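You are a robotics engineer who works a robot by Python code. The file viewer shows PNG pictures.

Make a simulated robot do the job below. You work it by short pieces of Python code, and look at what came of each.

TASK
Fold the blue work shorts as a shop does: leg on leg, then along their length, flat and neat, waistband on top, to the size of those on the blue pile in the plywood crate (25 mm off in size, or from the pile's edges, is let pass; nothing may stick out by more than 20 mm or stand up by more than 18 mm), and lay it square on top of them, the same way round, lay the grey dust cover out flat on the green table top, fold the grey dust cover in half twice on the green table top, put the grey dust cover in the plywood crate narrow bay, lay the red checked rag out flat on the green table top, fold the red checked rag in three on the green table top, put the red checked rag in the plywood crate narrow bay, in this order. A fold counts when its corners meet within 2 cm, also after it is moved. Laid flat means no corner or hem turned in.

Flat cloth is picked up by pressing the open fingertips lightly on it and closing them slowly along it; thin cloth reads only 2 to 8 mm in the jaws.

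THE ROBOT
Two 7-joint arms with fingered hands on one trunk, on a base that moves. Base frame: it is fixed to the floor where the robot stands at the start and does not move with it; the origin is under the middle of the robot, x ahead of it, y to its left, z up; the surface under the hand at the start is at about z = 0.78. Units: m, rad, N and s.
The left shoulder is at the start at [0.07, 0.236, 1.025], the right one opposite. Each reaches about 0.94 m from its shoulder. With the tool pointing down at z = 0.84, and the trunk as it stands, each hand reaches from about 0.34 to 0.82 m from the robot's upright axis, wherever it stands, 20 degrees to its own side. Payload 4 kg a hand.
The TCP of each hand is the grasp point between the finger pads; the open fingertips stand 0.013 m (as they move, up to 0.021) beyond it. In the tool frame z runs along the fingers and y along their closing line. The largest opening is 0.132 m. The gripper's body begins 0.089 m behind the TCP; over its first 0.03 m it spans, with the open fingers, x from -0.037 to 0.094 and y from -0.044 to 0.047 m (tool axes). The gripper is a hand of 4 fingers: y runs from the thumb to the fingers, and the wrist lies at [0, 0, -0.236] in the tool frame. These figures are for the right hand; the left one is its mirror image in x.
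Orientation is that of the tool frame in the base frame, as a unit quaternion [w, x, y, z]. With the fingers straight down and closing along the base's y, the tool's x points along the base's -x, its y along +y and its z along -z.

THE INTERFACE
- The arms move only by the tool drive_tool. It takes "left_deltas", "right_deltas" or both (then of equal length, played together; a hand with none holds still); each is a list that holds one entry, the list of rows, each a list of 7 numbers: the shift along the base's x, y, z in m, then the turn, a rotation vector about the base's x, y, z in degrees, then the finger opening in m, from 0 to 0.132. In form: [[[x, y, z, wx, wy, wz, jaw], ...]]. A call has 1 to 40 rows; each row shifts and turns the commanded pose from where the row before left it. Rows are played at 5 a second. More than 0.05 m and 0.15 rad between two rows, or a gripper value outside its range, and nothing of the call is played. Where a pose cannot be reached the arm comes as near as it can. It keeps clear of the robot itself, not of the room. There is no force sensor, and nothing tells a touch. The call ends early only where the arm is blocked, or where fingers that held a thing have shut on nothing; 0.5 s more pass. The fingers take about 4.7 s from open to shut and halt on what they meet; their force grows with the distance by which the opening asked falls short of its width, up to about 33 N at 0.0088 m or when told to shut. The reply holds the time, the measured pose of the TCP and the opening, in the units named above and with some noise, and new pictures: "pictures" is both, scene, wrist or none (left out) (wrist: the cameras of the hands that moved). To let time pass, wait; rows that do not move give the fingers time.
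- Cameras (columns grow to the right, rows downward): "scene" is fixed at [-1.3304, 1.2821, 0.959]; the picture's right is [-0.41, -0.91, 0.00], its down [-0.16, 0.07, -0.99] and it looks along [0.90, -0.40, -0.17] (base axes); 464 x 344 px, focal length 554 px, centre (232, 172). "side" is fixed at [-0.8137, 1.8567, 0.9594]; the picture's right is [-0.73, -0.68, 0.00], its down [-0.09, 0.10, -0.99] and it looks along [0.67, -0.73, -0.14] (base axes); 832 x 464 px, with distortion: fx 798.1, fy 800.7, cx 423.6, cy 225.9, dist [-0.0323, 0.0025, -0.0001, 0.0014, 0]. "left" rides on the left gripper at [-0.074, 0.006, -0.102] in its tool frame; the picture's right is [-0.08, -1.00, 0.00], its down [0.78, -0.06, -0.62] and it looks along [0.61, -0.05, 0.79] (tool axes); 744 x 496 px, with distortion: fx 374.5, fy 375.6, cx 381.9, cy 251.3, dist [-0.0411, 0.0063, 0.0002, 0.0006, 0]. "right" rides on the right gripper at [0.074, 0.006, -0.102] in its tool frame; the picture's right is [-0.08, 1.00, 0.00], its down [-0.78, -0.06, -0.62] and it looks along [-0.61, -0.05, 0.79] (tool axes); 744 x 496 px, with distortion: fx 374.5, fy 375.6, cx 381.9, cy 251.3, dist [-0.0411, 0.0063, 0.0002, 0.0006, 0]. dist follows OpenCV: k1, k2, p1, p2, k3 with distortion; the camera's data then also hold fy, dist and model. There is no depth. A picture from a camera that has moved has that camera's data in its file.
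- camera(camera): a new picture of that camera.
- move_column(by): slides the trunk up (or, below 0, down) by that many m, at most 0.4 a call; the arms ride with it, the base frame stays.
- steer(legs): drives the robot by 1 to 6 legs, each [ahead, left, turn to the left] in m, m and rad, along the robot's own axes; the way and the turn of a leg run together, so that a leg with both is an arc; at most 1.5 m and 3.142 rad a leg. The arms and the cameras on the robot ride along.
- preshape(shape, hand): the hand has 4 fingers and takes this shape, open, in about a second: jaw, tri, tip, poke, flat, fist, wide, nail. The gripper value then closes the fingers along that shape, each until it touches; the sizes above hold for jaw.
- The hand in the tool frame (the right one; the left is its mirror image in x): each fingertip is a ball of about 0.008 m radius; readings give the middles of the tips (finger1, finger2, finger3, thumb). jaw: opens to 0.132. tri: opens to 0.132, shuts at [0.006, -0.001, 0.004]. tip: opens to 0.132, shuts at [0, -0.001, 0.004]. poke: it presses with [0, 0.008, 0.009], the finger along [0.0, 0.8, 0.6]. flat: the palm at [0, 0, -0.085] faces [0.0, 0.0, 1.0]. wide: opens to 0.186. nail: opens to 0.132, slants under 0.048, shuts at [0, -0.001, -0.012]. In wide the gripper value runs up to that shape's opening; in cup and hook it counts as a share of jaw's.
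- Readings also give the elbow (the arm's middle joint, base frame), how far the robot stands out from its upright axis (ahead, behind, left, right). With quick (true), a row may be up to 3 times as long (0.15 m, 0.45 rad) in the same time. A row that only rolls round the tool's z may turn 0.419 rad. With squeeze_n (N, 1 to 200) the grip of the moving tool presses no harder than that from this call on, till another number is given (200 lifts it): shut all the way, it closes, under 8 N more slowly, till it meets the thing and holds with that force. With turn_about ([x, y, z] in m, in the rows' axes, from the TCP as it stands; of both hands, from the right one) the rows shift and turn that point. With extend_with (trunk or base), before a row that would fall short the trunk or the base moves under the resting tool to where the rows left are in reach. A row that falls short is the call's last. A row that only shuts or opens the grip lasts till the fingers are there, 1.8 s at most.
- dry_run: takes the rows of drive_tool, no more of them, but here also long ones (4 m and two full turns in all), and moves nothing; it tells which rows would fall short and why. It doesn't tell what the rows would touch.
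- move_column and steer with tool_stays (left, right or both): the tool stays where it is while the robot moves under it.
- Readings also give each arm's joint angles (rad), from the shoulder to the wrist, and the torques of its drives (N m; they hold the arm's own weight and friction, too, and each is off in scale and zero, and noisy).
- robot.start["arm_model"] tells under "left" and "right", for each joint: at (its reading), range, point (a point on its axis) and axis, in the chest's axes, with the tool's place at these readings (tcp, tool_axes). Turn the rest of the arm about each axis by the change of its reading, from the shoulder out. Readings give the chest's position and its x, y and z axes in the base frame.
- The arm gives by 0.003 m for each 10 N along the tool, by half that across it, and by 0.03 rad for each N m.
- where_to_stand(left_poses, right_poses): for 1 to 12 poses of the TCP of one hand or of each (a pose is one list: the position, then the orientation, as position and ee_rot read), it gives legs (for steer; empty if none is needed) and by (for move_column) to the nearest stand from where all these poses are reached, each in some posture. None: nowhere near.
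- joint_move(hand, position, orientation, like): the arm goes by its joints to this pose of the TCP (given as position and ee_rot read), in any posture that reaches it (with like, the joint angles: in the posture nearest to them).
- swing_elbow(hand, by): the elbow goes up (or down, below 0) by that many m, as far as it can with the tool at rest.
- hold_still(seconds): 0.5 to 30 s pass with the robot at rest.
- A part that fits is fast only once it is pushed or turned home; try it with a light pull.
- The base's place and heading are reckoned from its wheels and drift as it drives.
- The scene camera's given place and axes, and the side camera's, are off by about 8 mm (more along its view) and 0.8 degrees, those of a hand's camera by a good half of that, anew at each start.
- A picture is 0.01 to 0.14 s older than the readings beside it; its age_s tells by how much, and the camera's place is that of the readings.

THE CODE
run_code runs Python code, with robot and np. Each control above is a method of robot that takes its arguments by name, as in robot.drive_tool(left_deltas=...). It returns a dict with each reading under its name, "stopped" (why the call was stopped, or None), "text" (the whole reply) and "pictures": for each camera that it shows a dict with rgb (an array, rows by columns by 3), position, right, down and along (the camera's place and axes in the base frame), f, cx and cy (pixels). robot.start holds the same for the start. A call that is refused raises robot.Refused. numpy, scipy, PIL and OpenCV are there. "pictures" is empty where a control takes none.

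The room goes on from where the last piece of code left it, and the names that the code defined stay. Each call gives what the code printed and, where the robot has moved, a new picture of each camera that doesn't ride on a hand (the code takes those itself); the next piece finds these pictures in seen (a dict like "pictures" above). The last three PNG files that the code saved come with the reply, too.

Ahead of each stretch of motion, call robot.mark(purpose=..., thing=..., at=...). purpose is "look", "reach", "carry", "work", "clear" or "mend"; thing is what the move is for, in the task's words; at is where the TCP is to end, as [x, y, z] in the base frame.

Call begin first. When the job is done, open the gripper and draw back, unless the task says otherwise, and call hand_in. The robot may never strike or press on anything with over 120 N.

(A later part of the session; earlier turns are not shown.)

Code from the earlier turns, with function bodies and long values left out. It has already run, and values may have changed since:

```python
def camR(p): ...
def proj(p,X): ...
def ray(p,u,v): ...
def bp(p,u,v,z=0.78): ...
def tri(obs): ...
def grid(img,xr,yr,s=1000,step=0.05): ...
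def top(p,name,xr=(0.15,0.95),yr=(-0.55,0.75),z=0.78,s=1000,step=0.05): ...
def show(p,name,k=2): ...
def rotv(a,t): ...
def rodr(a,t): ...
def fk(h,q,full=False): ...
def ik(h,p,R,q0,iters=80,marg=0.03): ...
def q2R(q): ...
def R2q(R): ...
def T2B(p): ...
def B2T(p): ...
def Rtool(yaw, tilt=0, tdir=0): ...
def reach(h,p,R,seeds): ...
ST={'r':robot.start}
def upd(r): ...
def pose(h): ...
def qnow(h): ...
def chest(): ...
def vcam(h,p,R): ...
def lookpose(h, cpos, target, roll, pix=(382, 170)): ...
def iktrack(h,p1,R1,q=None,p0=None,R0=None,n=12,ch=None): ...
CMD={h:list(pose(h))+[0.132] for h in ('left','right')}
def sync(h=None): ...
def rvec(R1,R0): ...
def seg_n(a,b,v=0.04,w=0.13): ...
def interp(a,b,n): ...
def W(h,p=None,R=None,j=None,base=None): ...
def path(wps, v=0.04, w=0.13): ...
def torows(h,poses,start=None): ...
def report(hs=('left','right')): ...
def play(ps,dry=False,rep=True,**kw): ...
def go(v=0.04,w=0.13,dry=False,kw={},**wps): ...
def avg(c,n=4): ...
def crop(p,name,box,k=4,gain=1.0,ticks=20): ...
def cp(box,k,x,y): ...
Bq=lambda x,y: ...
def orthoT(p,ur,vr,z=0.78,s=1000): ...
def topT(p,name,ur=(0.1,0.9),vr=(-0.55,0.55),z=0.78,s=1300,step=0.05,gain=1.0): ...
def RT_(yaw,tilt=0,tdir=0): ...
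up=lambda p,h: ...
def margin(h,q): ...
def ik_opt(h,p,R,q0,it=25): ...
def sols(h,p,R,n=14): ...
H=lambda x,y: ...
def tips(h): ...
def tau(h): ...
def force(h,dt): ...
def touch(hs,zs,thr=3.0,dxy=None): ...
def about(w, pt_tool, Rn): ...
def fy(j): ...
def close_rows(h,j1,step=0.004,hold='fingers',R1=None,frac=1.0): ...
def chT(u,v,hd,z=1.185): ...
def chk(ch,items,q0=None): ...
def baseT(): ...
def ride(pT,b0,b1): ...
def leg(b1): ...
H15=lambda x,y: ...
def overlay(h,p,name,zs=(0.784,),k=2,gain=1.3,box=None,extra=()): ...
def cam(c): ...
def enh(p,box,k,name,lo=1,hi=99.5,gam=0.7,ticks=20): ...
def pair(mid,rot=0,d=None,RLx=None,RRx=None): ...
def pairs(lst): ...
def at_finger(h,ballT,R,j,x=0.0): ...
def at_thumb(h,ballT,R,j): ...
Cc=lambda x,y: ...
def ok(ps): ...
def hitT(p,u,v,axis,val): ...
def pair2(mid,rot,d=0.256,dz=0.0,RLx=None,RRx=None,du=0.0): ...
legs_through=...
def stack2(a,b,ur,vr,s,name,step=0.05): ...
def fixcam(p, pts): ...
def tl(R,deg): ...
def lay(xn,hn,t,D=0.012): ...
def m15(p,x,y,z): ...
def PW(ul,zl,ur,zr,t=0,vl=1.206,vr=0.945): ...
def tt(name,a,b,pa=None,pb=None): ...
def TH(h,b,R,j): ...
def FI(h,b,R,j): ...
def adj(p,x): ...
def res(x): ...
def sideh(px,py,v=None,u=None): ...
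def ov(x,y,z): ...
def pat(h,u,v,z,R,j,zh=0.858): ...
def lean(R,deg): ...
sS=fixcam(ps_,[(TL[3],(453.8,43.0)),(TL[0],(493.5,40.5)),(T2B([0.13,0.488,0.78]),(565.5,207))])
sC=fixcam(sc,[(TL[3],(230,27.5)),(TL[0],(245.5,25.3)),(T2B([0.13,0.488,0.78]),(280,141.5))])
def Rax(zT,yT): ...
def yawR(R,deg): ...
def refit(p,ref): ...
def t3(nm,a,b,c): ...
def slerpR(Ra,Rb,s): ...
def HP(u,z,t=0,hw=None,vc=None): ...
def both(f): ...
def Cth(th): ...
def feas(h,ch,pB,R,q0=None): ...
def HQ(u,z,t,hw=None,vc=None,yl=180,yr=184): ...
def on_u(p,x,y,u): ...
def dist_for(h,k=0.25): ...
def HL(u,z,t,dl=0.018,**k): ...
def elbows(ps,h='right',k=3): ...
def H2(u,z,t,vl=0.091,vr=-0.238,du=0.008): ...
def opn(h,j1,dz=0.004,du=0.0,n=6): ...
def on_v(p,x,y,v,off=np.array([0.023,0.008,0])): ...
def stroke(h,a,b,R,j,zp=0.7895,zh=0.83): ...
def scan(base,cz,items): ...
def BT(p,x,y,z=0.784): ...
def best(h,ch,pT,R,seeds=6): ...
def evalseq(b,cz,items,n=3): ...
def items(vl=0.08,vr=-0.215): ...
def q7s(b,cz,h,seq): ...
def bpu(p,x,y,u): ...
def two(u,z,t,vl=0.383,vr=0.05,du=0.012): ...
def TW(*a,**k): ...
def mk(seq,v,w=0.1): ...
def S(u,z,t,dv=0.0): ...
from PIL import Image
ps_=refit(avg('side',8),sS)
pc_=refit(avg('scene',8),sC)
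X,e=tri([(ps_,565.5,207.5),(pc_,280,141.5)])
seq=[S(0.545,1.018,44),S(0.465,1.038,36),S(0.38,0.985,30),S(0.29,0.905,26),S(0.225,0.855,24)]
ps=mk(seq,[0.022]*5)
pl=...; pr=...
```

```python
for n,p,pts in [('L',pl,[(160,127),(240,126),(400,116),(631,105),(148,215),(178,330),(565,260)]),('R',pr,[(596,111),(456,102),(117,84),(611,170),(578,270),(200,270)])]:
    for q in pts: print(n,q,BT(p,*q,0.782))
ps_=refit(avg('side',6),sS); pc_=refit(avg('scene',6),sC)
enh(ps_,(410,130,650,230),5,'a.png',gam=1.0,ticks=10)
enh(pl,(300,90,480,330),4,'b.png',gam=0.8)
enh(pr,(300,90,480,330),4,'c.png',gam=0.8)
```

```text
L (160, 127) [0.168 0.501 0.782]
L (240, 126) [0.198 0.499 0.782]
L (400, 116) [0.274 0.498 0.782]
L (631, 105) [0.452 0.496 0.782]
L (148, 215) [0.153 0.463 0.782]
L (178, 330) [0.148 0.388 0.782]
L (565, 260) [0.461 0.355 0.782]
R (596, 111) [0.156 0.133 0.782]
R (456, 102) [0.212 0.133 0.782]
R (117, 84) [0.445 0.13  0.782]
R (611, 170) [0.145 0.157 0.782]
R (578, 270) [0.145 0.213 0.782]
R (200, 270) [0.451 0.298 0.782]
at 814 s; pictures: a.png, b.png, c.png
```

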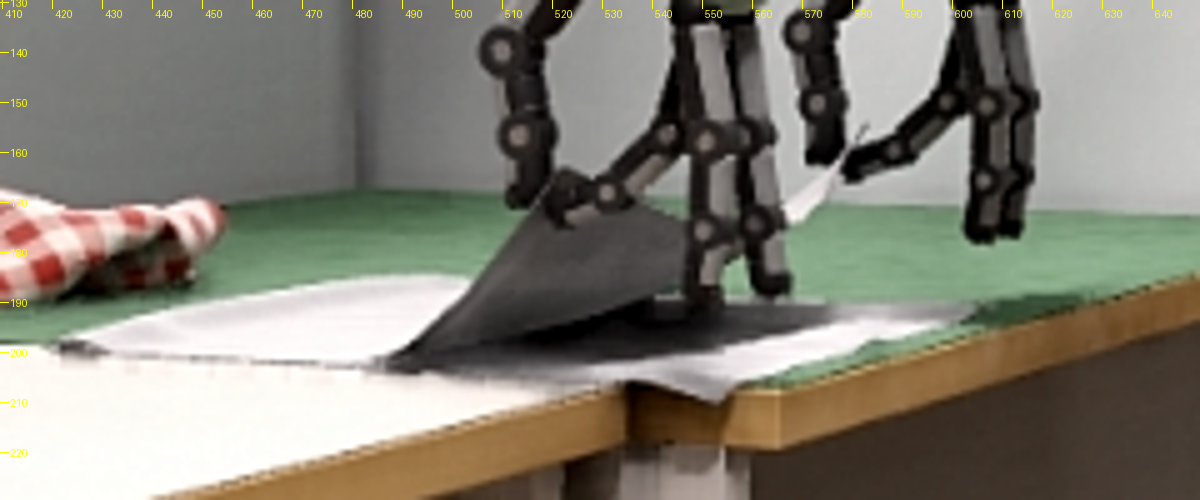

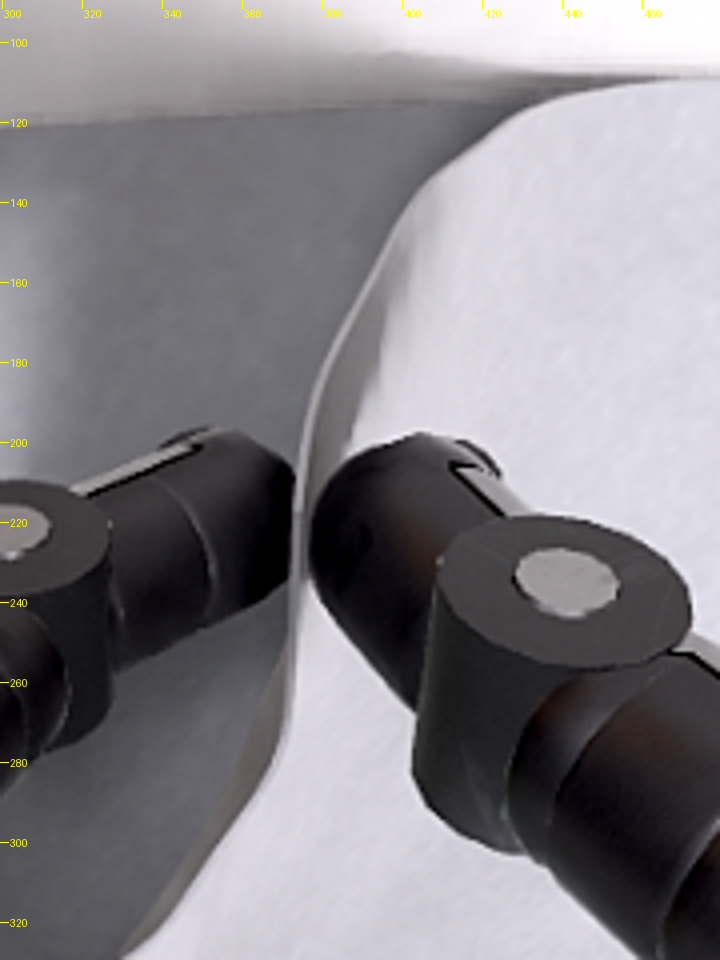

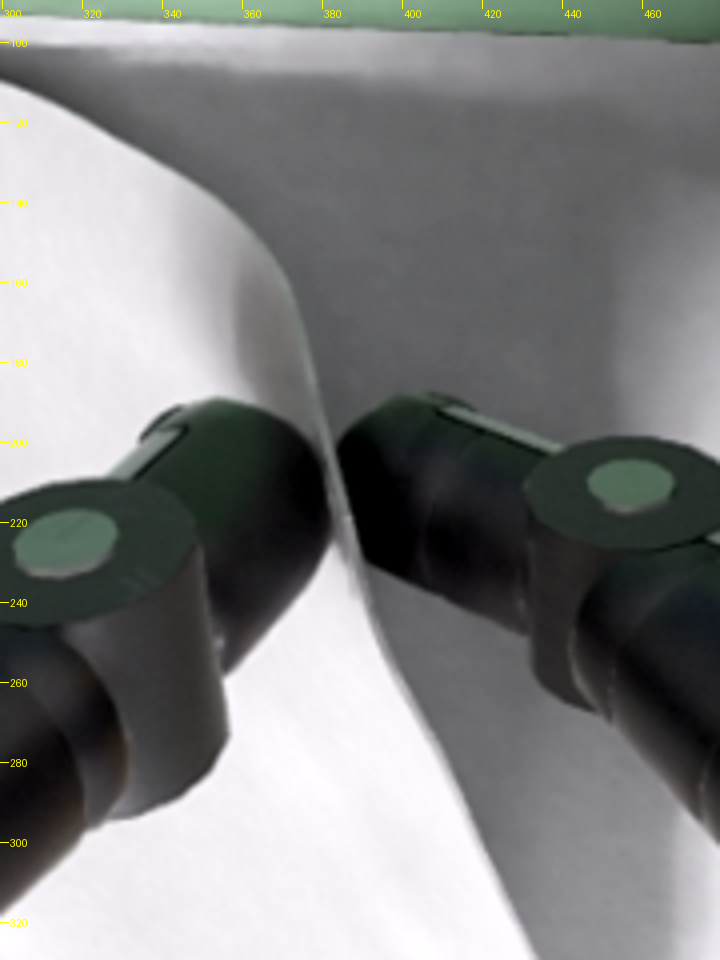

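```python
seq=[(0.186,0.821,19,0.4885,0.1495),(0.171,0.802,26,0.489,0.149)]
ps=mk(seq,[0.012,0.007])
if ok(ps):
    play(ps)
    print([np.round(B2T(x),3) for x in tips('left')],[np.round(B2T(x),3) for x in tips('right')])
    pl=avg('left',3); pr=avg('right',3)
    Image.fromarray(np.hstack([pl['rgb'],pr['rgb']])).save('b.png')
    ps_=refit(avg('side',6),sS); enh(ps_,(410,130,650,230),5,'a.png',gam=1.0,ticks=10)
```

```text
every row is in reach
left fingertips at the last pose, as now bent (base frame): [[0.006, 0.523, 0.765], [0.073, 0.513, 0.793], [0.003, 0.476, 0.764], [0.088, 0.516, 0.803]]
right fingertips at the last pose, as now bent (base frame): [[0.07, 0.142, 0.765], [0.129, 0.177, 0.793], [0.061, 0.187, 0.765], [0.143, 0.18, 0.802]]
left pos [0.077  0.5144 0.8032] T [0.1763 0.4893 0.8032] err [-0.8  0.2  1.2] roterr [-0.4 -0.2  0. ] jaw 0.0 q [ 1.65  0.56 -2.2   2.17 -1.   -0.72 -0.07] elbowT [0.08 0.74 1.24]
right pos [0.1314 0.1782 0.803 ] T [0.1638 0.149  0.803 ] err [-1.2 -0.2  1. ] roterr [0.1 0.1 0.1] jaw 0.0 q [ 1.64  0.71 -2.2   2.23 -0.96 -0.76 -0.19] elbowT [ 0.06 -0.11  1.23]
t 816.6 base [-0.3543, 0.2723, 0.204] chest [-0.3512, 0.2727, 1.2326]
[array([0.108, 0.512, 0.765]), array([0.172, 0.489, 0.793]), array([0.096, 0.466, 0.765]), array([0.187, 0.489, 0.803])] [array([0.095, 0.126, 0.765]), array([0.16 , 0.149, 0.794]), array([0.094, 0.172, 0.765]), array([0.176, 0.149, 0.802])]
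at 817 s; pictures: scene, side, b.png, a.png
```

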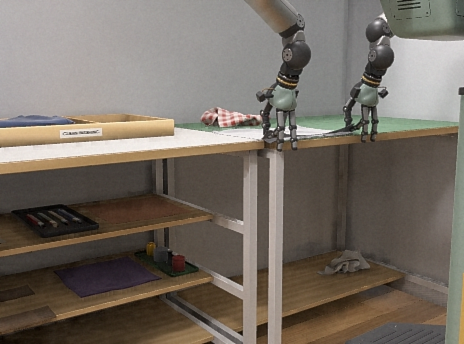

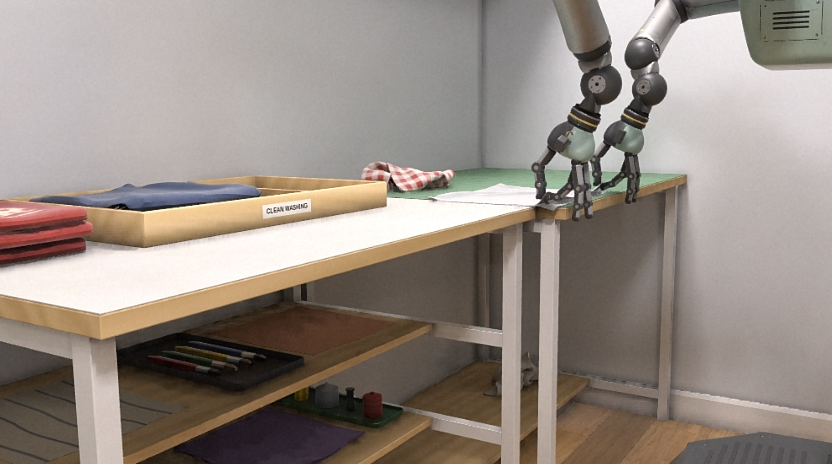

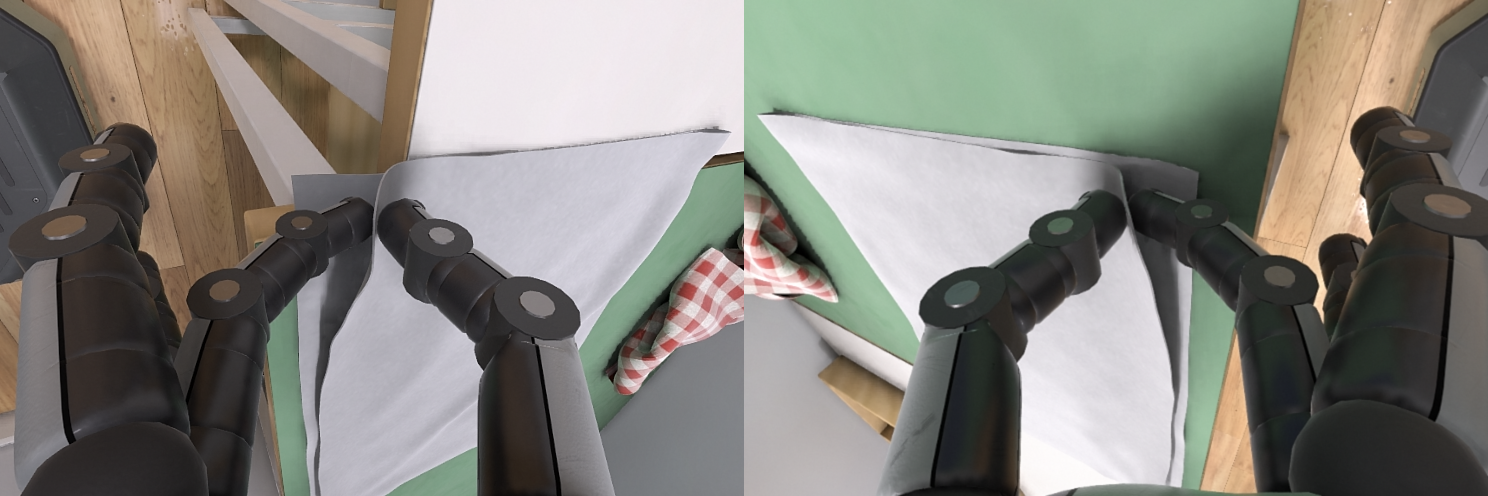

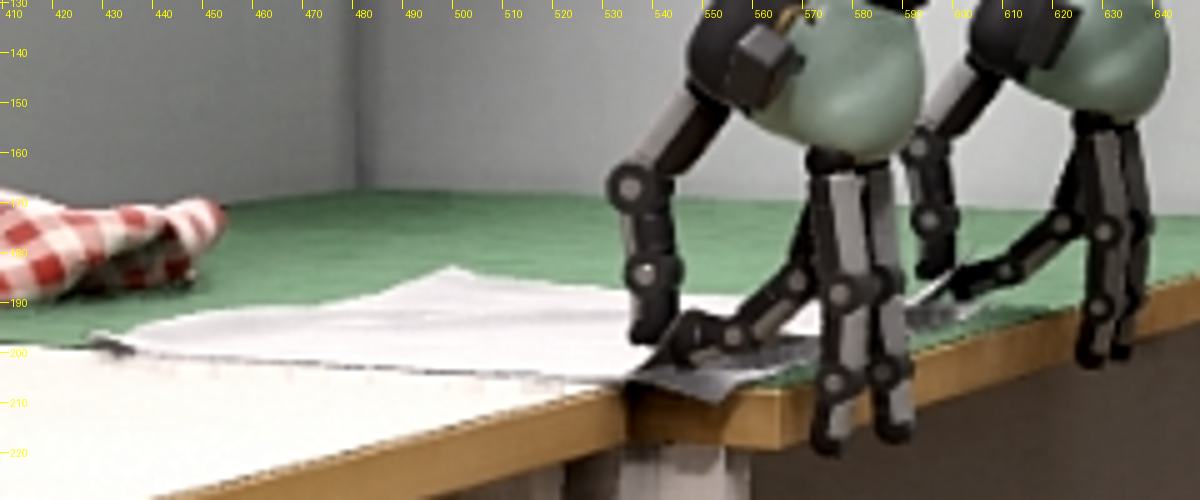

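```python
print('Llow',BT(pl,293,174,0.777),'Rlow',BT(pr,454,172,0.781))
print('mid hems L', BT(pl,307,440,0.781),BT(pl,320,440,0.785),' R',BT(pr,440,440,0.781),BT(pr,428,440,0.785))
print('folds',BT(pl,731,131,0.785),BT(pr,14,114,0.785))
print('top edge L',BT(pl,450,155,0.784),BT(pl,400,163,0.788),'R',BT(pr,300,151,0.784),BT(pr,370,165,0.79))
```

```text
Llow [0.155 0.502 0.777] Rlow [0.146 0.138 0.781]
mid hems L [0.15  0.32  0.781] [0.157 0.321 0.785]  R [0.147 0.334 0.781] [0.154 0.332 0.785]
folds [0.439 0.496 0.785] [0.442 0.135 0.785]
top edge L [0.214 0.505 0.784] [0.19  0.507 0.788] R [0.208 0.136 0.784] [0.174 0.135 0.79 ]
at 817 s; pictures: none, as the robot has not moved
```

```python
wp={}
for h in ('left','right'):
    p,R,j=CMD[h]
    f=B2T(p+R@np.array([0,fy(0.0),0.005]))
    print(h,f)
    wp[h]=[FI(h,[f[0]-0.004,f[1],f[2]],R,0.006),FI(h,[f[0]-0.011,f[1],f[2]-0.001],R,0.014),FI(h,[f[0]-0.020,f[1],f[2]-0.001],R,0.022),FI(h,[f[0]-0.030,f[1],f[2]-0.001],R,0.030),FI(h,[f[0]-0.042,f[1],f[2]],R,0.038),FI(h,[f[0]-0.055,f[1],f[2]+0.012],R,0.046),FI(h,[f[0]-0.055,f[1],f[2]+0.04],R,0.054)]
ps=path(wp,v=[0.004,0.005,0.006,0.007,0.008,0.012,0.02])
print(len(ps['left']))
if ok(ps):
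    robot.mark(purpose='clear',thing='grey dust cover',at=[float(x) for x in ps['left'][-1][0]])
    play(ps)
    pl=avg('left',3); pr=avg('right',3)
    Image.fromarray(np.hstack([pl['rgb'],pr['rgb']])).save('b.png')
    ps_=refit(avg('side',6),sS); enh(ps_,(410,150,650,230),5,'a.png',gam=1.0,ticks=10)
```

```text
left [0.1725 0.489  0.7942]
right [0.1605 0.149  0.7942]
10
every row is in reach
left fingertips at the last pose, as now bent (base frame): [[-0.024, 0.517, 0.817], [0.043, 0.507, 0.845], [-0.027, 0.47, 0.816], [0.058, 0.51, 0.855]]
right fingertips at the last pose, as now bent (base frame): [[0.04, 0.136, 0.817], [0.099, 0.171, 0.845], [0.031, 0.181, 0.817], [0.113, 0.174, 0.855]]
left pos [0.0472 0.5084 0.8548] T [0.1459 0.4893 0.8548] err [-0.4  0.2  1. ] roterr [-0.3 -0.1  0. ] jaw 0.0527 q [ 1.76  0.56 -2.14  2.35 -1.18 -0.66  0.15] elbowT [0.08 0.73 1.27]
right pos [0.1012 0.1716 0.8549] T [0.1329 0.1484 0.8549] err [-1.3 -0.8  1.1] roterr [0.3 0.2 0.1] jaw 0.0527 q [ 1.74  0.71 -2.16  2.42 -1.16 -0.71  0.05] elbowT [ 0.05 -0.11  1.26]
t 819.4 base [-0.3543, 0.2723, 0.204] chest [-0.3512, 0.2727, 1.2327]
at 819 s; pictures: scene, side, b.png, a.png
```

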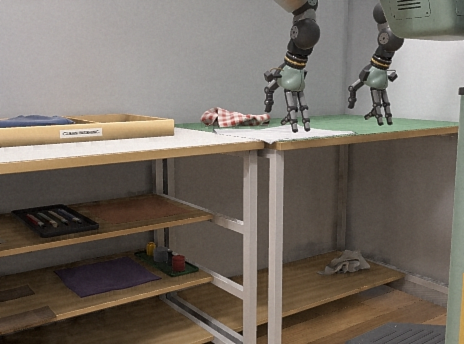

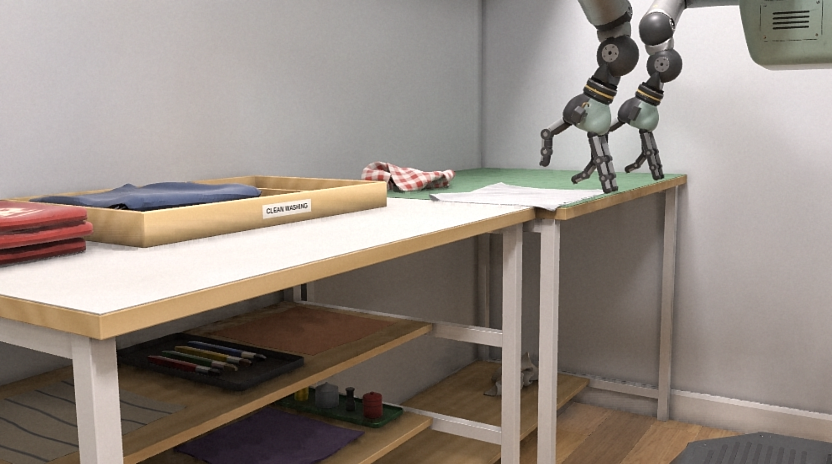

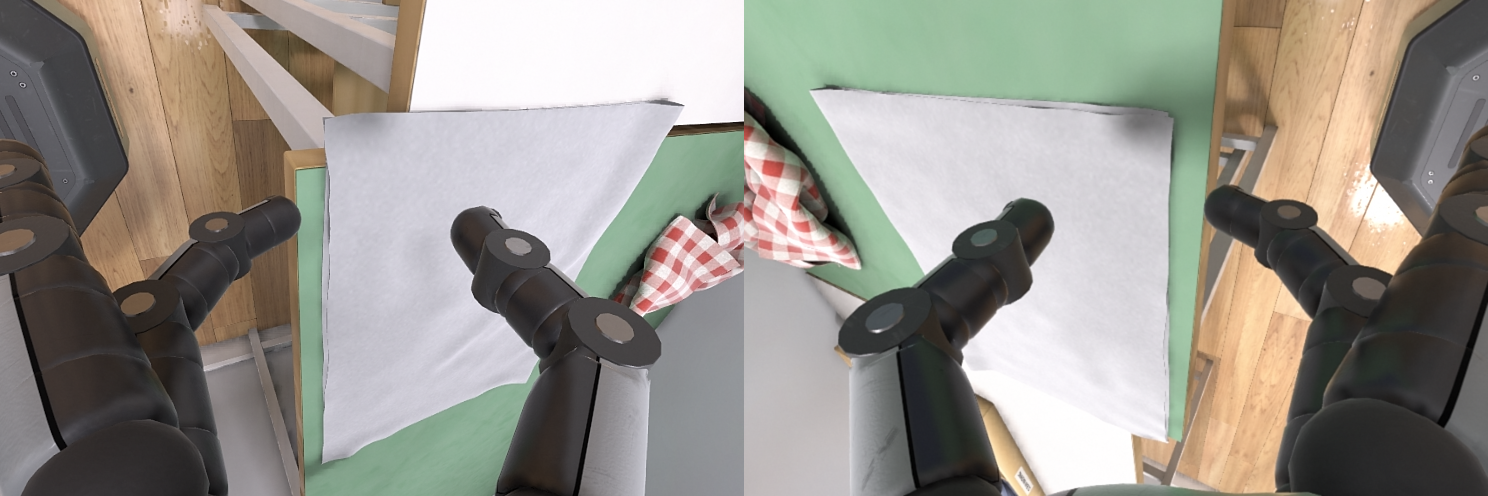

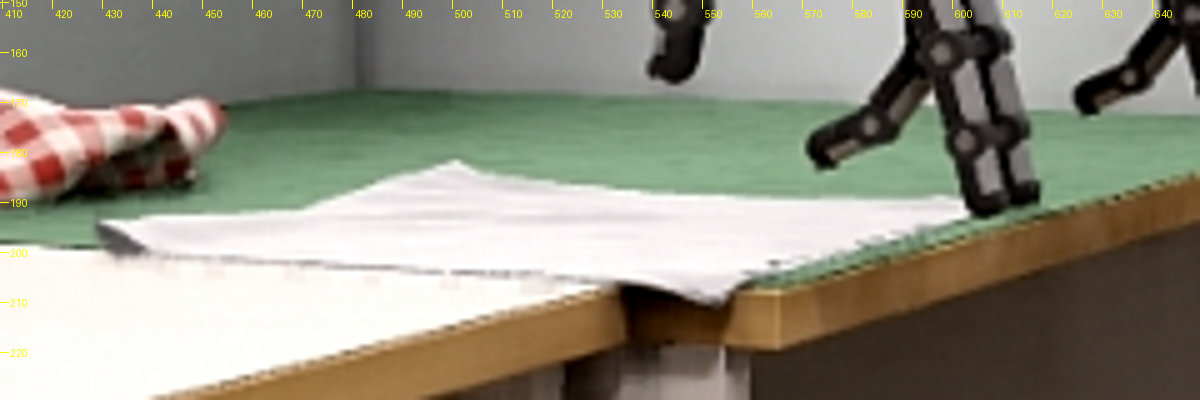

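```python
ps_=refit(avg('side',10),sS); pc_=refit(avg('scene',10),sC)
enh(ps_,(415,180,475,210),18,'a.png',gam=1.0,ticks=5)
enh(pl,(600,80,720,160),9,'b.png',gam=1.5,ticks=10)
enh(pl,(270,90,430,200),7,'c.png',gam=1.0,ticks=10)
```

```text
at 819 s; pictures: a.png, b.png, c.png
```

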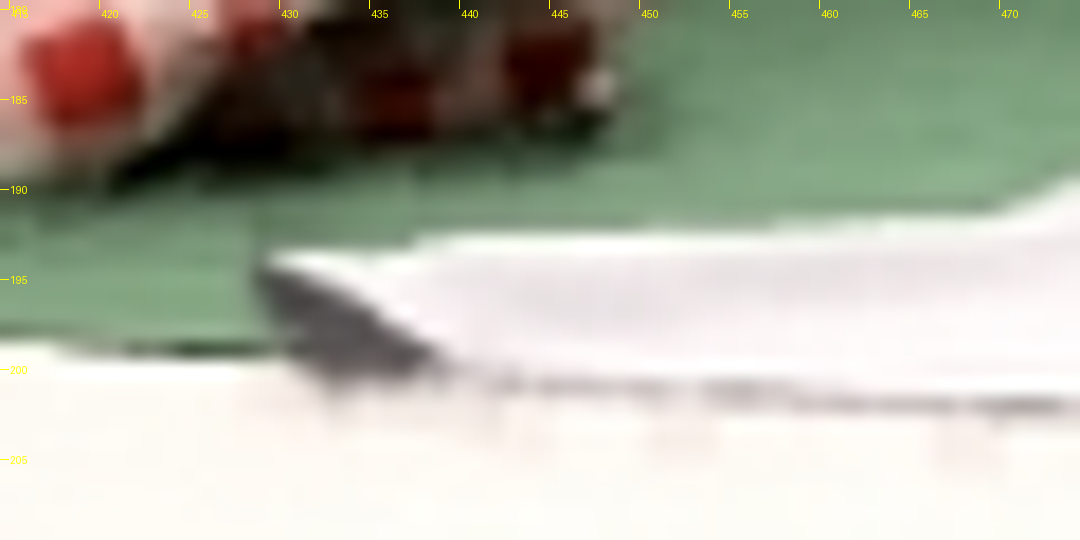

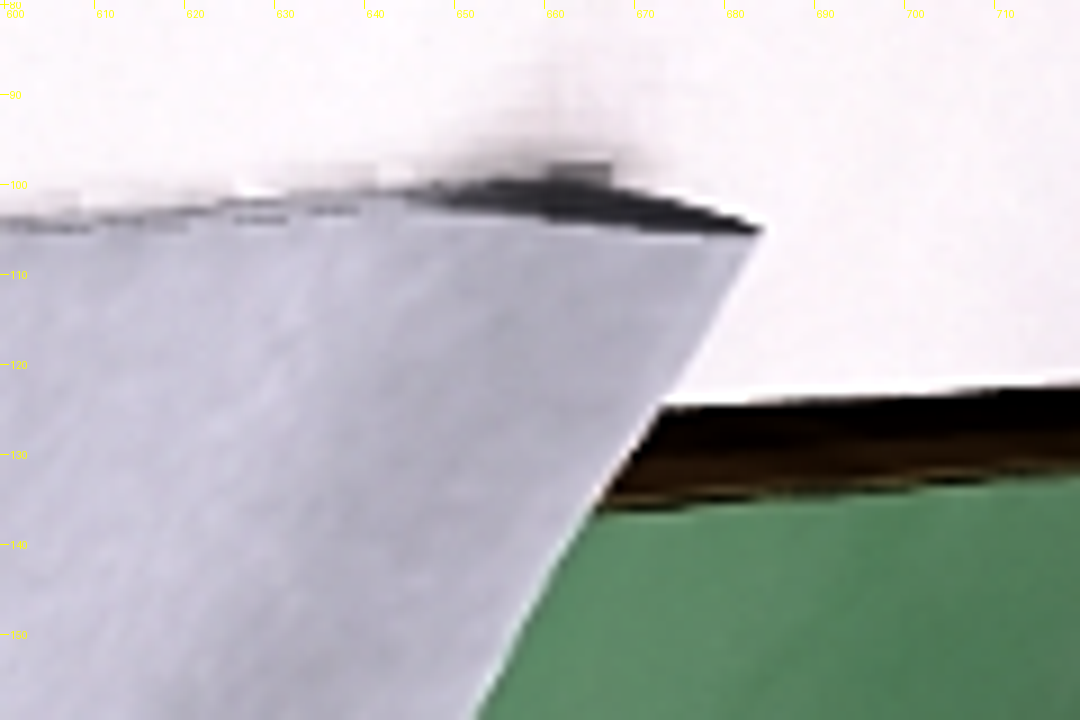

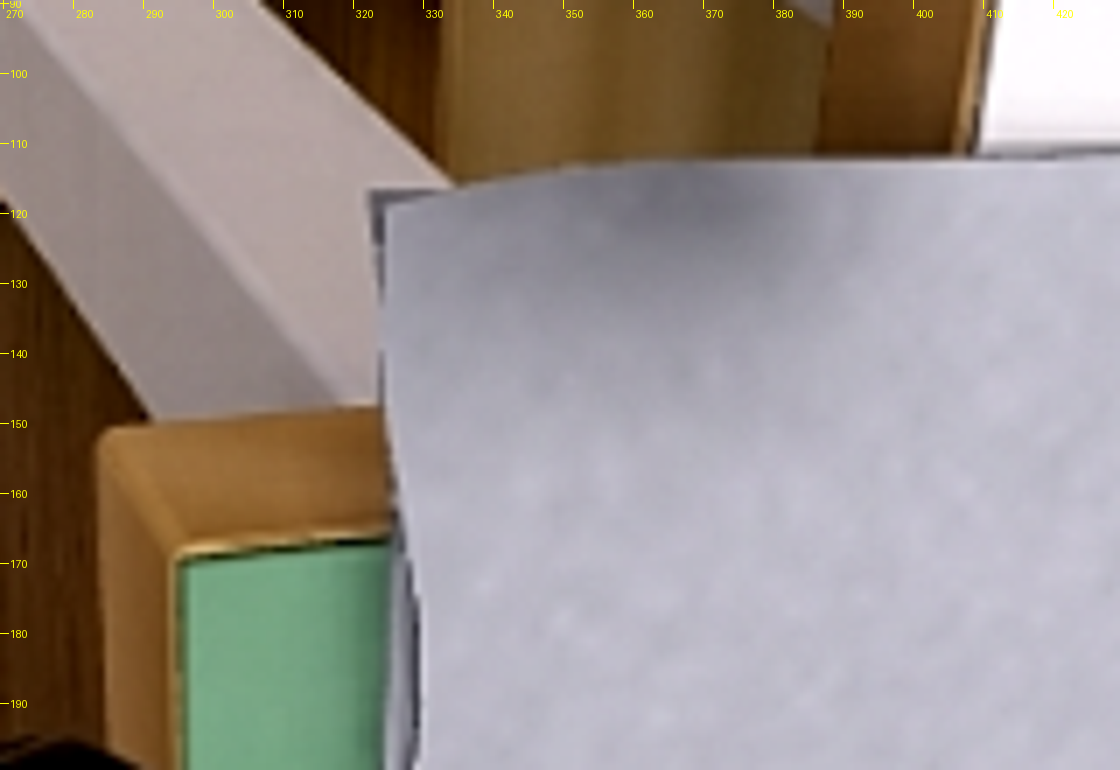

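```python
print('camL',np.round(B2T(pl['position']),3),'camR',np.round(B2T(pr['position']),3))
for n,a,b in [('tip',(428.7,194),(684,105)),('bend',(432,200.5),(665,99.5)),('join',(439,200),(643,101)),('tabcorner',(565.5,207.5),(294.5,168.5)),('corner',(552.5,210),(322.5,116.5))]:
    X,e=tri([(ps_,*a),(pl,*b)]); print(n,np.round(B2T(X),3),e)
print('bend on table',BT(pl,665,99.5,0.782),'join',BT(pl,643,101,0.783),'tab corner',BT(pl,294.5,168.5,0.78),BT(pl,325,166,0.78),'white front',BT(pl,409,110,0.78),BT(pl,424,0,0.78))
print('gap',BT(pl,673,124.5,0.78),BT(pl,666,136.5,0.78))
print('left edge',BT(pl,370,112,0.779),BT(pl,420,111,0.783),BT(pl,520,108,0.783))
print('near-right',BT(pr,428,117,0.783),'far-right',BT(pr,67,90,0.79),BT(pr,67,90,0.80))
print(ST['r']['text'])
```

```text
camL [0.097 0.563 0.944] camR [0.083 0.078 0.947]
tip [0.436 0.496 0.79 ] [array([0.2, 0.3]), array([1.1, 0.1])]
bend [0.428 0.497 0.778] [array([-0.1, -0.2]), array([-0.7, -0.1])]
join [0.409 0.496 0.776] [array([0.8, 1.2]), array([4.7, 0.2])]
tabcorner [0.136 0.475 0.774] [array([-1.7, -0.1]), array([-6.2,  2.8])]
corner [0.153 0.499 0.771] [array([-1.2, -0.2]), array([-4.5,  1.7])]
bend on table [0.421 0.499 0.782] join [0.391 0.499 0.783] tab corner [0.138 0.479 0.78 ] [0.153 0.479 0.78 ] white front [0.198 0.503 0.78 ] [0.198 0.55  0.78 ]
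gap [0.456 0.476 0.78 ] [0.455 0.466 0.78 ]
left edge [0.176 0.503 0.779] [0.202 0.503 0.783] [0.271 0.501 0.783]
near-right [0.143 0.137 0.783] far-right [0.431 0.133 0.79 ] [0.409 0.13  0.8  ]
t: 819.4
left_position: [0.0472, 0.5084, 0.8548]
left_ee_rot: [-0.173, 0.754, -0.617, 0.145]
left_gripper_width: 0.0527
left_shape: tip
left_fingertips: [[-0.0232, 0.102, -0.0118], [-0.0003, 0.0343, 0.0047], [0.0231, 0.1016, -0.0122], [-0.0001, -0.036, 0.0037]]
left_joint angles: [1.756, 0.555, -2.145, 2.349, -1.176, -0.665, 0.154]
left_joint torques: [16.98, -1.25, 6.72, 1.18, -0.26, -0.42, 0.04]
left_elbow: [-0.065, 0.735, 1.2731]
right_position: [0.1012, 0.1716, 0.8549]
right_ee_rot: [-0.175, 0.754, -0.618, 0.14]
right_gripper_width: 0.0527
right_shape: tip
right_fingertips: [[0.0232, 0.1026, -0.0121], [0.0009, 0.0334, 0.0044], [-0.0221, 0.1034, -0.0114], [-0.0003, -0.0367, 0.0033]]
right_joint angles: [1.745, 0.712, -2.161, 2.417, -1.164, -0.71, 0.049]
right_joint torques: [12.02, -1.46, 6.1, 1.64, -0.19, -0.6, -0.03]
right_elbow: [0.0742, -0.0929, 1.2639]
left joints allow a turn about the tool's z of: [3.142, -2.793]
right joints allow a turn about the tool's z of: [2.967, -3.142]
trunk travel left (down, up): [-0.715, 0.225]
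robot x, y, heading: [-0.3543, 0.2723, 0.204]
stands out: [0.49, 0.29, 0.48, 0.52]
chest position: [-0.3512, 0.2727, 1.2327]
chest axes: [[0.98, 0.1991, -0.0034], [-0.1991, 0.98, 0.0002], [0.0034, 0.0005, 1.0]]
at 819 s; pictures: none, as the robot has not moved
```

```python
for h,p in (('left',pl),('right',pr)):
    print(h,[np.round(proj(p,x),1) for x in tips(h)])
print(BT(pl,283.5,151,0.754))
RLs=RT_(120,40,-60); RRs=RT_(195,0,0)
for base,cz in [((-0.23,0.42,0),1.23),((-0.23,0.48,0),1.23),((-0.23,0.48,0),1.28),((-0.24,0.38,10),1.23),((-0.25,0.33,20),1.23)]:
    scan(base,cz,{'left':[([0.19,0.465,0.777],RLs),([0.168,0.49,0.79],RLs),([0.168,0.44,0.89],RT_(110,25,-40)),([0.168,0.33,0.96],RT_(100,15,0)),([0.168,0.24,0.88],RT_(100,15,20)),([0.165,0.16,0.80],RT_(100,15,60))],
      'right':[([0.42,0.485,0.795],RRs),([0.42,0.485,0.795],lean(RRs,-15)),([0.42,0.44,0.89],RT_(235,0,0)),([0.42,0.33,0.96],RT_(270,0,0)),([0.42,0.24,0.88],RT_(290,10,90)),([0.42,0.16,0.80],RT_(300,15,90))]})
for base,cz in [((-0.23,0.2,0),1.23),((-0.26,0.12,0),1.23),((-0.26,0.12,0),1.28),((-0.26,0.2,-10),1.23)]:
    scan(base,cz,{'left':[([0.168,0.44,0.89],RT_(110,25,-40)),([0.168,0.33,0.96],RT_(100,15,0)),([0.168,0.24,0.88],RT_(100,15,20)),([0.165,0.16,0.80],RT_(100,15,60))],
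      'right':[([0.42,0.44,0.89],RT_(235,0,0)),([0.42,0.33,0.96],RT_(270,0,0)),([0.42,0.24,0.88],RT_(290,10,90)),([0.42,0.16,0.80],RT_(300,15,90))]})
```

```text
left [array([  8. , 167.8]), array([278.2, 220.1]), array([ 79.1, 292.2]), array([481.6, 235.4])]
right [array([754.1, 155. ]), array([479.6, 209. ]), array([686.6, 277.9]), array([277.7, 227. ])]
[0.139 0.477 0.754]
(-0.23, 0.42, 0) 1.23 
    l ['0.000/0.38', '0.000/0.28', '0.000/0.15', '0.000/0.25', '0.014/0.03', '0.092/0.03']
    r ['0.013/0.03/0.33', '0.061/0.03/0.33', '0.000/0.15/0.29', '0.000/0.31/0.18', '0.000/0.35/0.08', '0.000/0.15/0.04']
(-0.23, 0.48, 0) 1.23 
    l ['0.000/0.42', '0.000/0.32', '0.000/0.27', '0.000/0.10', '0.051/0.03', '0.130/0.03']
    r ['0.000/0.13/0.36', '0.030/0.03/0.39', '0.000/0.33/0.29', '0.000/0.31/0.20', '0.000/0.30/0.11', '0.000/0.08/0.08']
(-0.23, 0.48, 0) 1.28 
    l ['0.000/0.54', '0.000/0.44', '0.000/0.34', '0.000/0.08', '0.051/0.03', '0.130/0.03']
    r ['0.001/0.03/0.38', '0.037/0.03/0.39', '0.000/0.33/0.29', '0.000/0.33/0.19', '0.000/0.30/0.11', '0.000/0.09/0.10']
(-0.24, 0.38, 10) 1.23 
    l ['0.000/0.50', '0.000/0.41', '0.000/0.26', '0.000/0.21', '0.026/0.03', '0.106/0.03']
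    r ['0.000/0.03/0.33', '0.039/0.03/0.35', '0.000/0.33/0.26', '0.000/0.31/0.15', '0.000/0.40/0.04', '0.000/0.16/-0.00']
(-0.25, 0.33, 20) 1.23 
    l ['0.000/0.66', '0.000/0.57', '0.000/0.38', '0.000/0.20', '0.031/0.03', '0.112/0.03']
    r ['0.000/0.18/0.31', '0.037/0.03/0.34', '0.000/0.32/0.24', '0.000/0.28/0.13', '0.000/0.40/0.00', '0.000/0.20/-0.05']
(-0.23, 0.2, 0) 1.23 
    l ['0.000/0.06', '0.000/0.06', '0.000/0.33', '0.000/0.14']
    r ['0.096/0.03/0.12', '0.035/0.03/0.11', '0.000/0.29/0.03', '0.000/0.36/-0.06']
(-0.26, 0.12, 0) 1.23 
    l ['0.000/0.24', '0.000/0.10', '0.000/0.27', '0.000/0.29']
    r ['0.159/0.03/0.04', '0.095/0.03/0.03', '0.016/0.03/0.03', '0.000/0.16/-0.03']
(-0.26, 0.12, 0) 1.28 
    l ['0.000/0.30', '0.000/0.14', '0.000/0.33', '0.000/0.27']
    r ['0.157/0.03/0.03', '0.098/0.03/0.03', '0.021/0.03/0.03', '0.002/0.03/-0.00']
(-0.26, 0.2, -10) 1.23 
    l ['0.000/0.04', '0.003/0.03', '0.000/0.27', '0.000/0.29']
    r ['0.159/0.03/0.05', '0.100/0.03/0.05', '0.030/0.03/0.04', '0.007/0.03/0.03']
at 819 s; pictures: none, as the robot has not moved
```

```python
RLs=RT_(120,40,-60); RRs=RT_(192,0,0)
ps=path({'left':[FI('left',[0.150,0.525,0.805],RLs,0.058)],'right':[(T2B([0.36,0.345,0.875]),RRs,0.06)]},v=0.035,w=0.13)
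print(len(ps['left']))
if ok(ps):
    robot.mark(purpose='reach',thing='grey dust cover',at=[float(x) for x in T2B([0.17,0.49,0.79])])
    play(ps,rep=False)
    jj={h:CMD[h][2] for h in CMD}
    r=upd(robot.steer(legs=legs_through([(-0.23,0.472,3)]),tool_stays='left')); print(r['stopped']); sync()
    for h in jj: CMD[h][2]=jj[h]
    report(); print(baseT())
    pl=avg('left',3); pr=avg('right',3)
    Image.fromarray(np.hstack([pl['rgb'],pr['rgb']])).save('b.png')
```

```text
9
every row is in reach
left fingertips at the last pose, as now bent (base frame): [[0.02, 0.605, 0.776], [0.045, 0.542, 0.807], [-0.014, 0.575, 0.777], [0.08, 0.503, 0.853]]
right fingertips at the last pose, as now bent (base frame): [[0.2, 0.347, 0.888], [0.254, 0.395, 0.871], [0.181, 0.389, 0.888], [0.318, 0.423, 0.873]]
None
left pos [0.0589 0.5276 0.8329] T [0.1611 0.5058 0.8329] err [0. 0. 0.] roterr [0. 0. 0.] jaw 0.0567 q [ 1.4   0.8  -2.07  2.29 -0.34 -0.57 -1.68] elbowT [0.07 0.95 1.18]
right pos [0.3097 0.5853 0.8763] T [0.4184 0.5133 0.8763] err [0. 0. 0.] roterr [0. 0. 0.] jaw 0.0594 q [ 1.68 -0.19 -2.19  0.73 -1.2   0.53 -0.79] elbowT [0.18 0.35 1.25]
t 825.9 base [-0.3199, 0.4168, 0.248] chest [-0.3187, 0.4202, 1.2355]
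(np.float64(-0.23018532186809962), np.float64(0.4745023156913772), np.float64(2.9585829383736737))
at 826 s; pictures: scene, side, b.png
```

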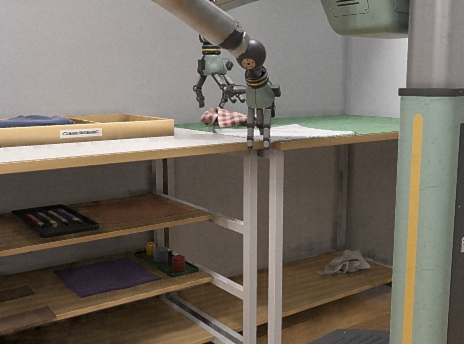

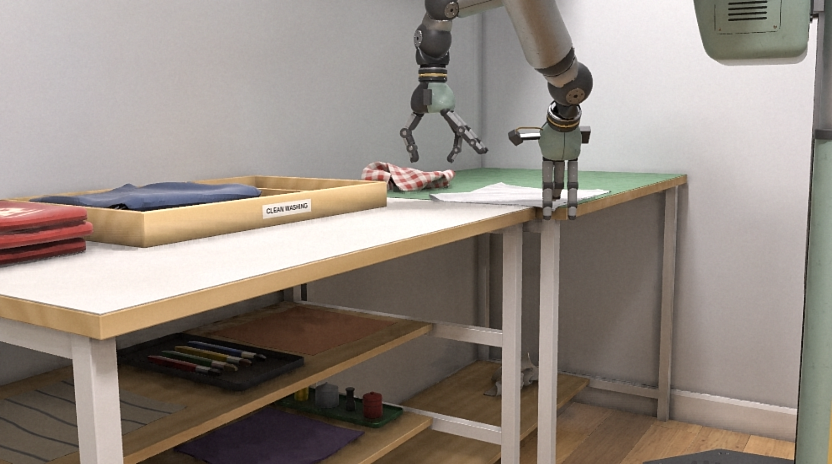

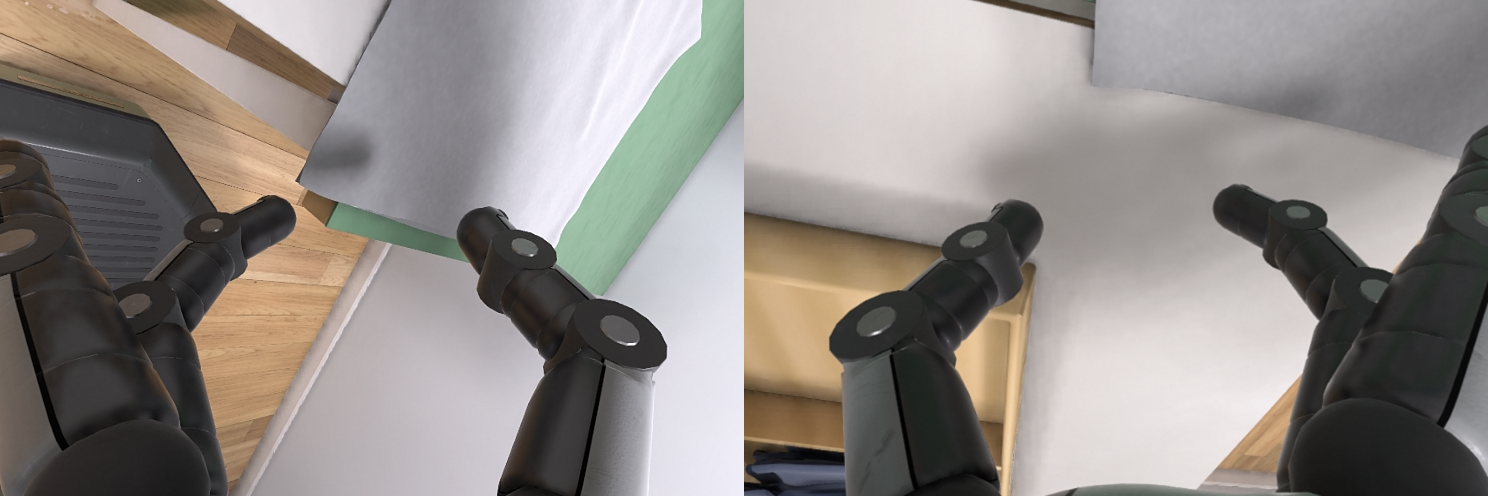

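```python
enh(pl,(260,60,420,260),5,'a.png',gam=0.8,ticks=10)
enh(pr,(320,0,520,120),6,'b.png',gam=0.8,ticks=10)
print('table corner top',BT(pl,327,226,0.78),BT(pl,338,203,0.78),'bottom',BT(pl,300,208,0.754),'cloth corner',BT(pl,297,181,0.774),'white front',BT(pl,346,85,0.78),'edge',BT(pl,340,100,0.781),'hem',BT(pl,400,222,0.783))
print('tip',BT(pr,348,85,0.795),'join',BT(pr,420,92,0.783),BT(pr,500,105,0.783),'fold',BT(pr,351,0,0.79))
```

```text
table corner top [0.139 0.477 0.78 ] [0.152 0.477 0.78 ] bottom [0.136 0.475 0.754] cloth corner [0.155 0.499 0.774] white front [0.2   0.501 0.78 ] edge [0.194 0.501 0.781] hem [0.151 0.428 0.783]
tip [0.438 0.492 0.795] join [0.402 0.492 0.783] [0.36  0.49  0.783] fold [0.441 0.458 0.79 ]
at 826 s; pictures: a.png, b.png
```

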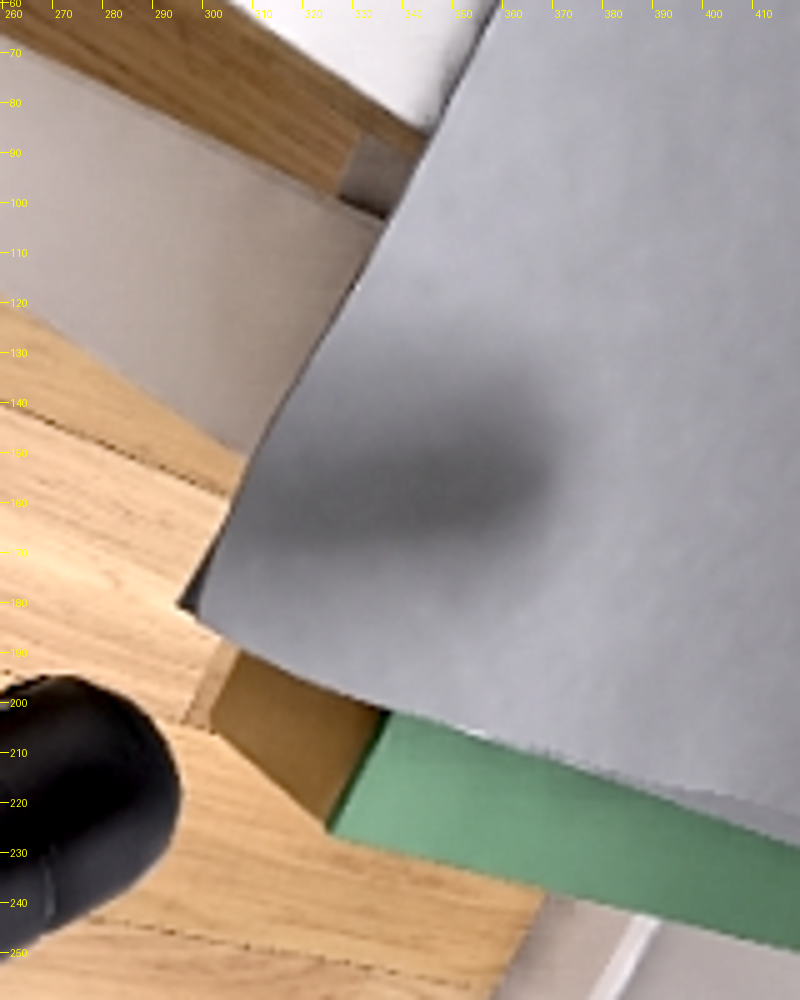

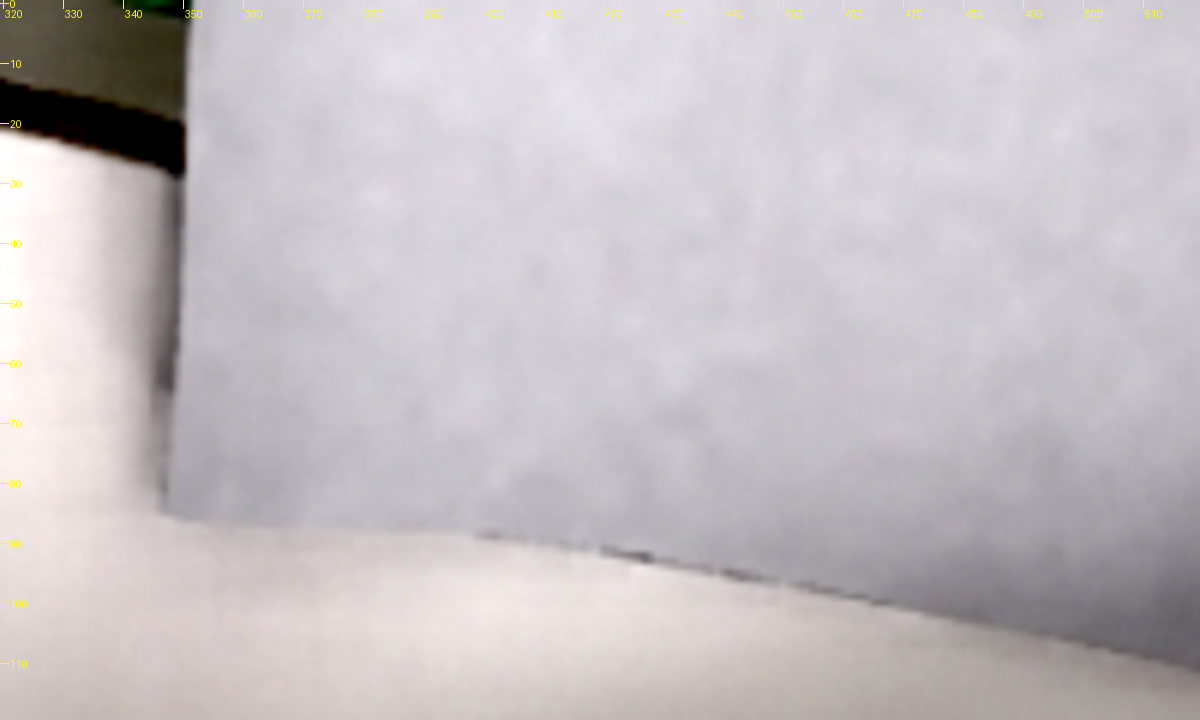

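```python
RRs=RT_(190,0,0)
wl=[FI('left',[0.158,0.522,0.757],RLs,0.058),FI('left',[0.169,0.488,0.754],RLs,0.058),FI('left',[0.169,0.486,0.768],RLs,0.058),FI('left',[0.169,0.486,0.784],RLs,0.058)]
wr=[FI('right',[0.405,0.485,0.835],RRs,0.045),FI('right',[0.411,0.478,0.812],RRs,0.036),FI('right',[0.412,0.477,0.800],RRs,0.036),FI('right',[0.412,0.477,0.7935],RRs,0.036)]
ps=path({'left':wl,'right':wr},v=[0.018,0.012,0.006,0.005])
print(len(ps['left']))
if ok(ps):
    t0={h:tau(h) for h in CMD}
    play(ps)
    for h in CMD: print(h,[np.round(B2T(x),3) for x in tips(h)])
    pl=avg('left',3); pr=avg('right',3)
    Image.fromarray(np.hstack([pl['rgb'],pr['rgb']])).save('b.png')
    ps_=refit(avg('side',6),sS); enh(ps_,(390,150,610,240),5,'a.png',gam=1.0,ticks=10)
```

```text
13
every row is in reach
left fingertips at the last pose, as now bent (base frame): [[0.047, 0.57, 0.755], [0.071, 0.509, 0.785], [0.013, 0.54, 0.755], [0.107, 0.467, 0.834]]
right fingertips at the last pose, as now bent (base frame): [[0.247, 0.499, 0.811], [0.3, 0.544, 0.794], [0.23, 0.541, 0.811], [0.37, 0.571, 0.796]]
left pos [0.0868 0.4913 0.8115] T [0.1814 0.4648 0.8115] err [-0.   0.2  0.2] roterr [-0.  -0.   0.1] jaw 0.0567 q [ 1.35  0.64 -2.03  2.16 -0.35 -0.59 -1.63] elbowT [0.1  0.91 1.16]
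right pos [0.3335 0.5578 0.7993] T [0.4363 0.4816 0.7993] err [-0.8  0.1  0.8] roterr [-0.1  0.1  0.3] jaw 0.0376 q [ 1.51 -0.23 -2.34  0.5  -1.09  0.6  -0.79] elbowT [0.17 0.36 1.19]
t 829.6 base [-0.3199, 0.4167, 0.248] chest [-0.3186, 0.4198, 1.2346]
left [array([0.159, 0.551, 0.755]), array([0.169, 0.485, 0.786]), array([0.118, 0.527, 0.756]), array([0.198, 0.438, 0.833])]
right [array([0.34 , 0.44 , 0.812]), array([0.411, 0.477, 0.794]), array([0.334, 0.486, 0.809]), array([0.464, 0.487, 0.796])]
at 830 s; pictures: scene, side, b.png, a.png
```

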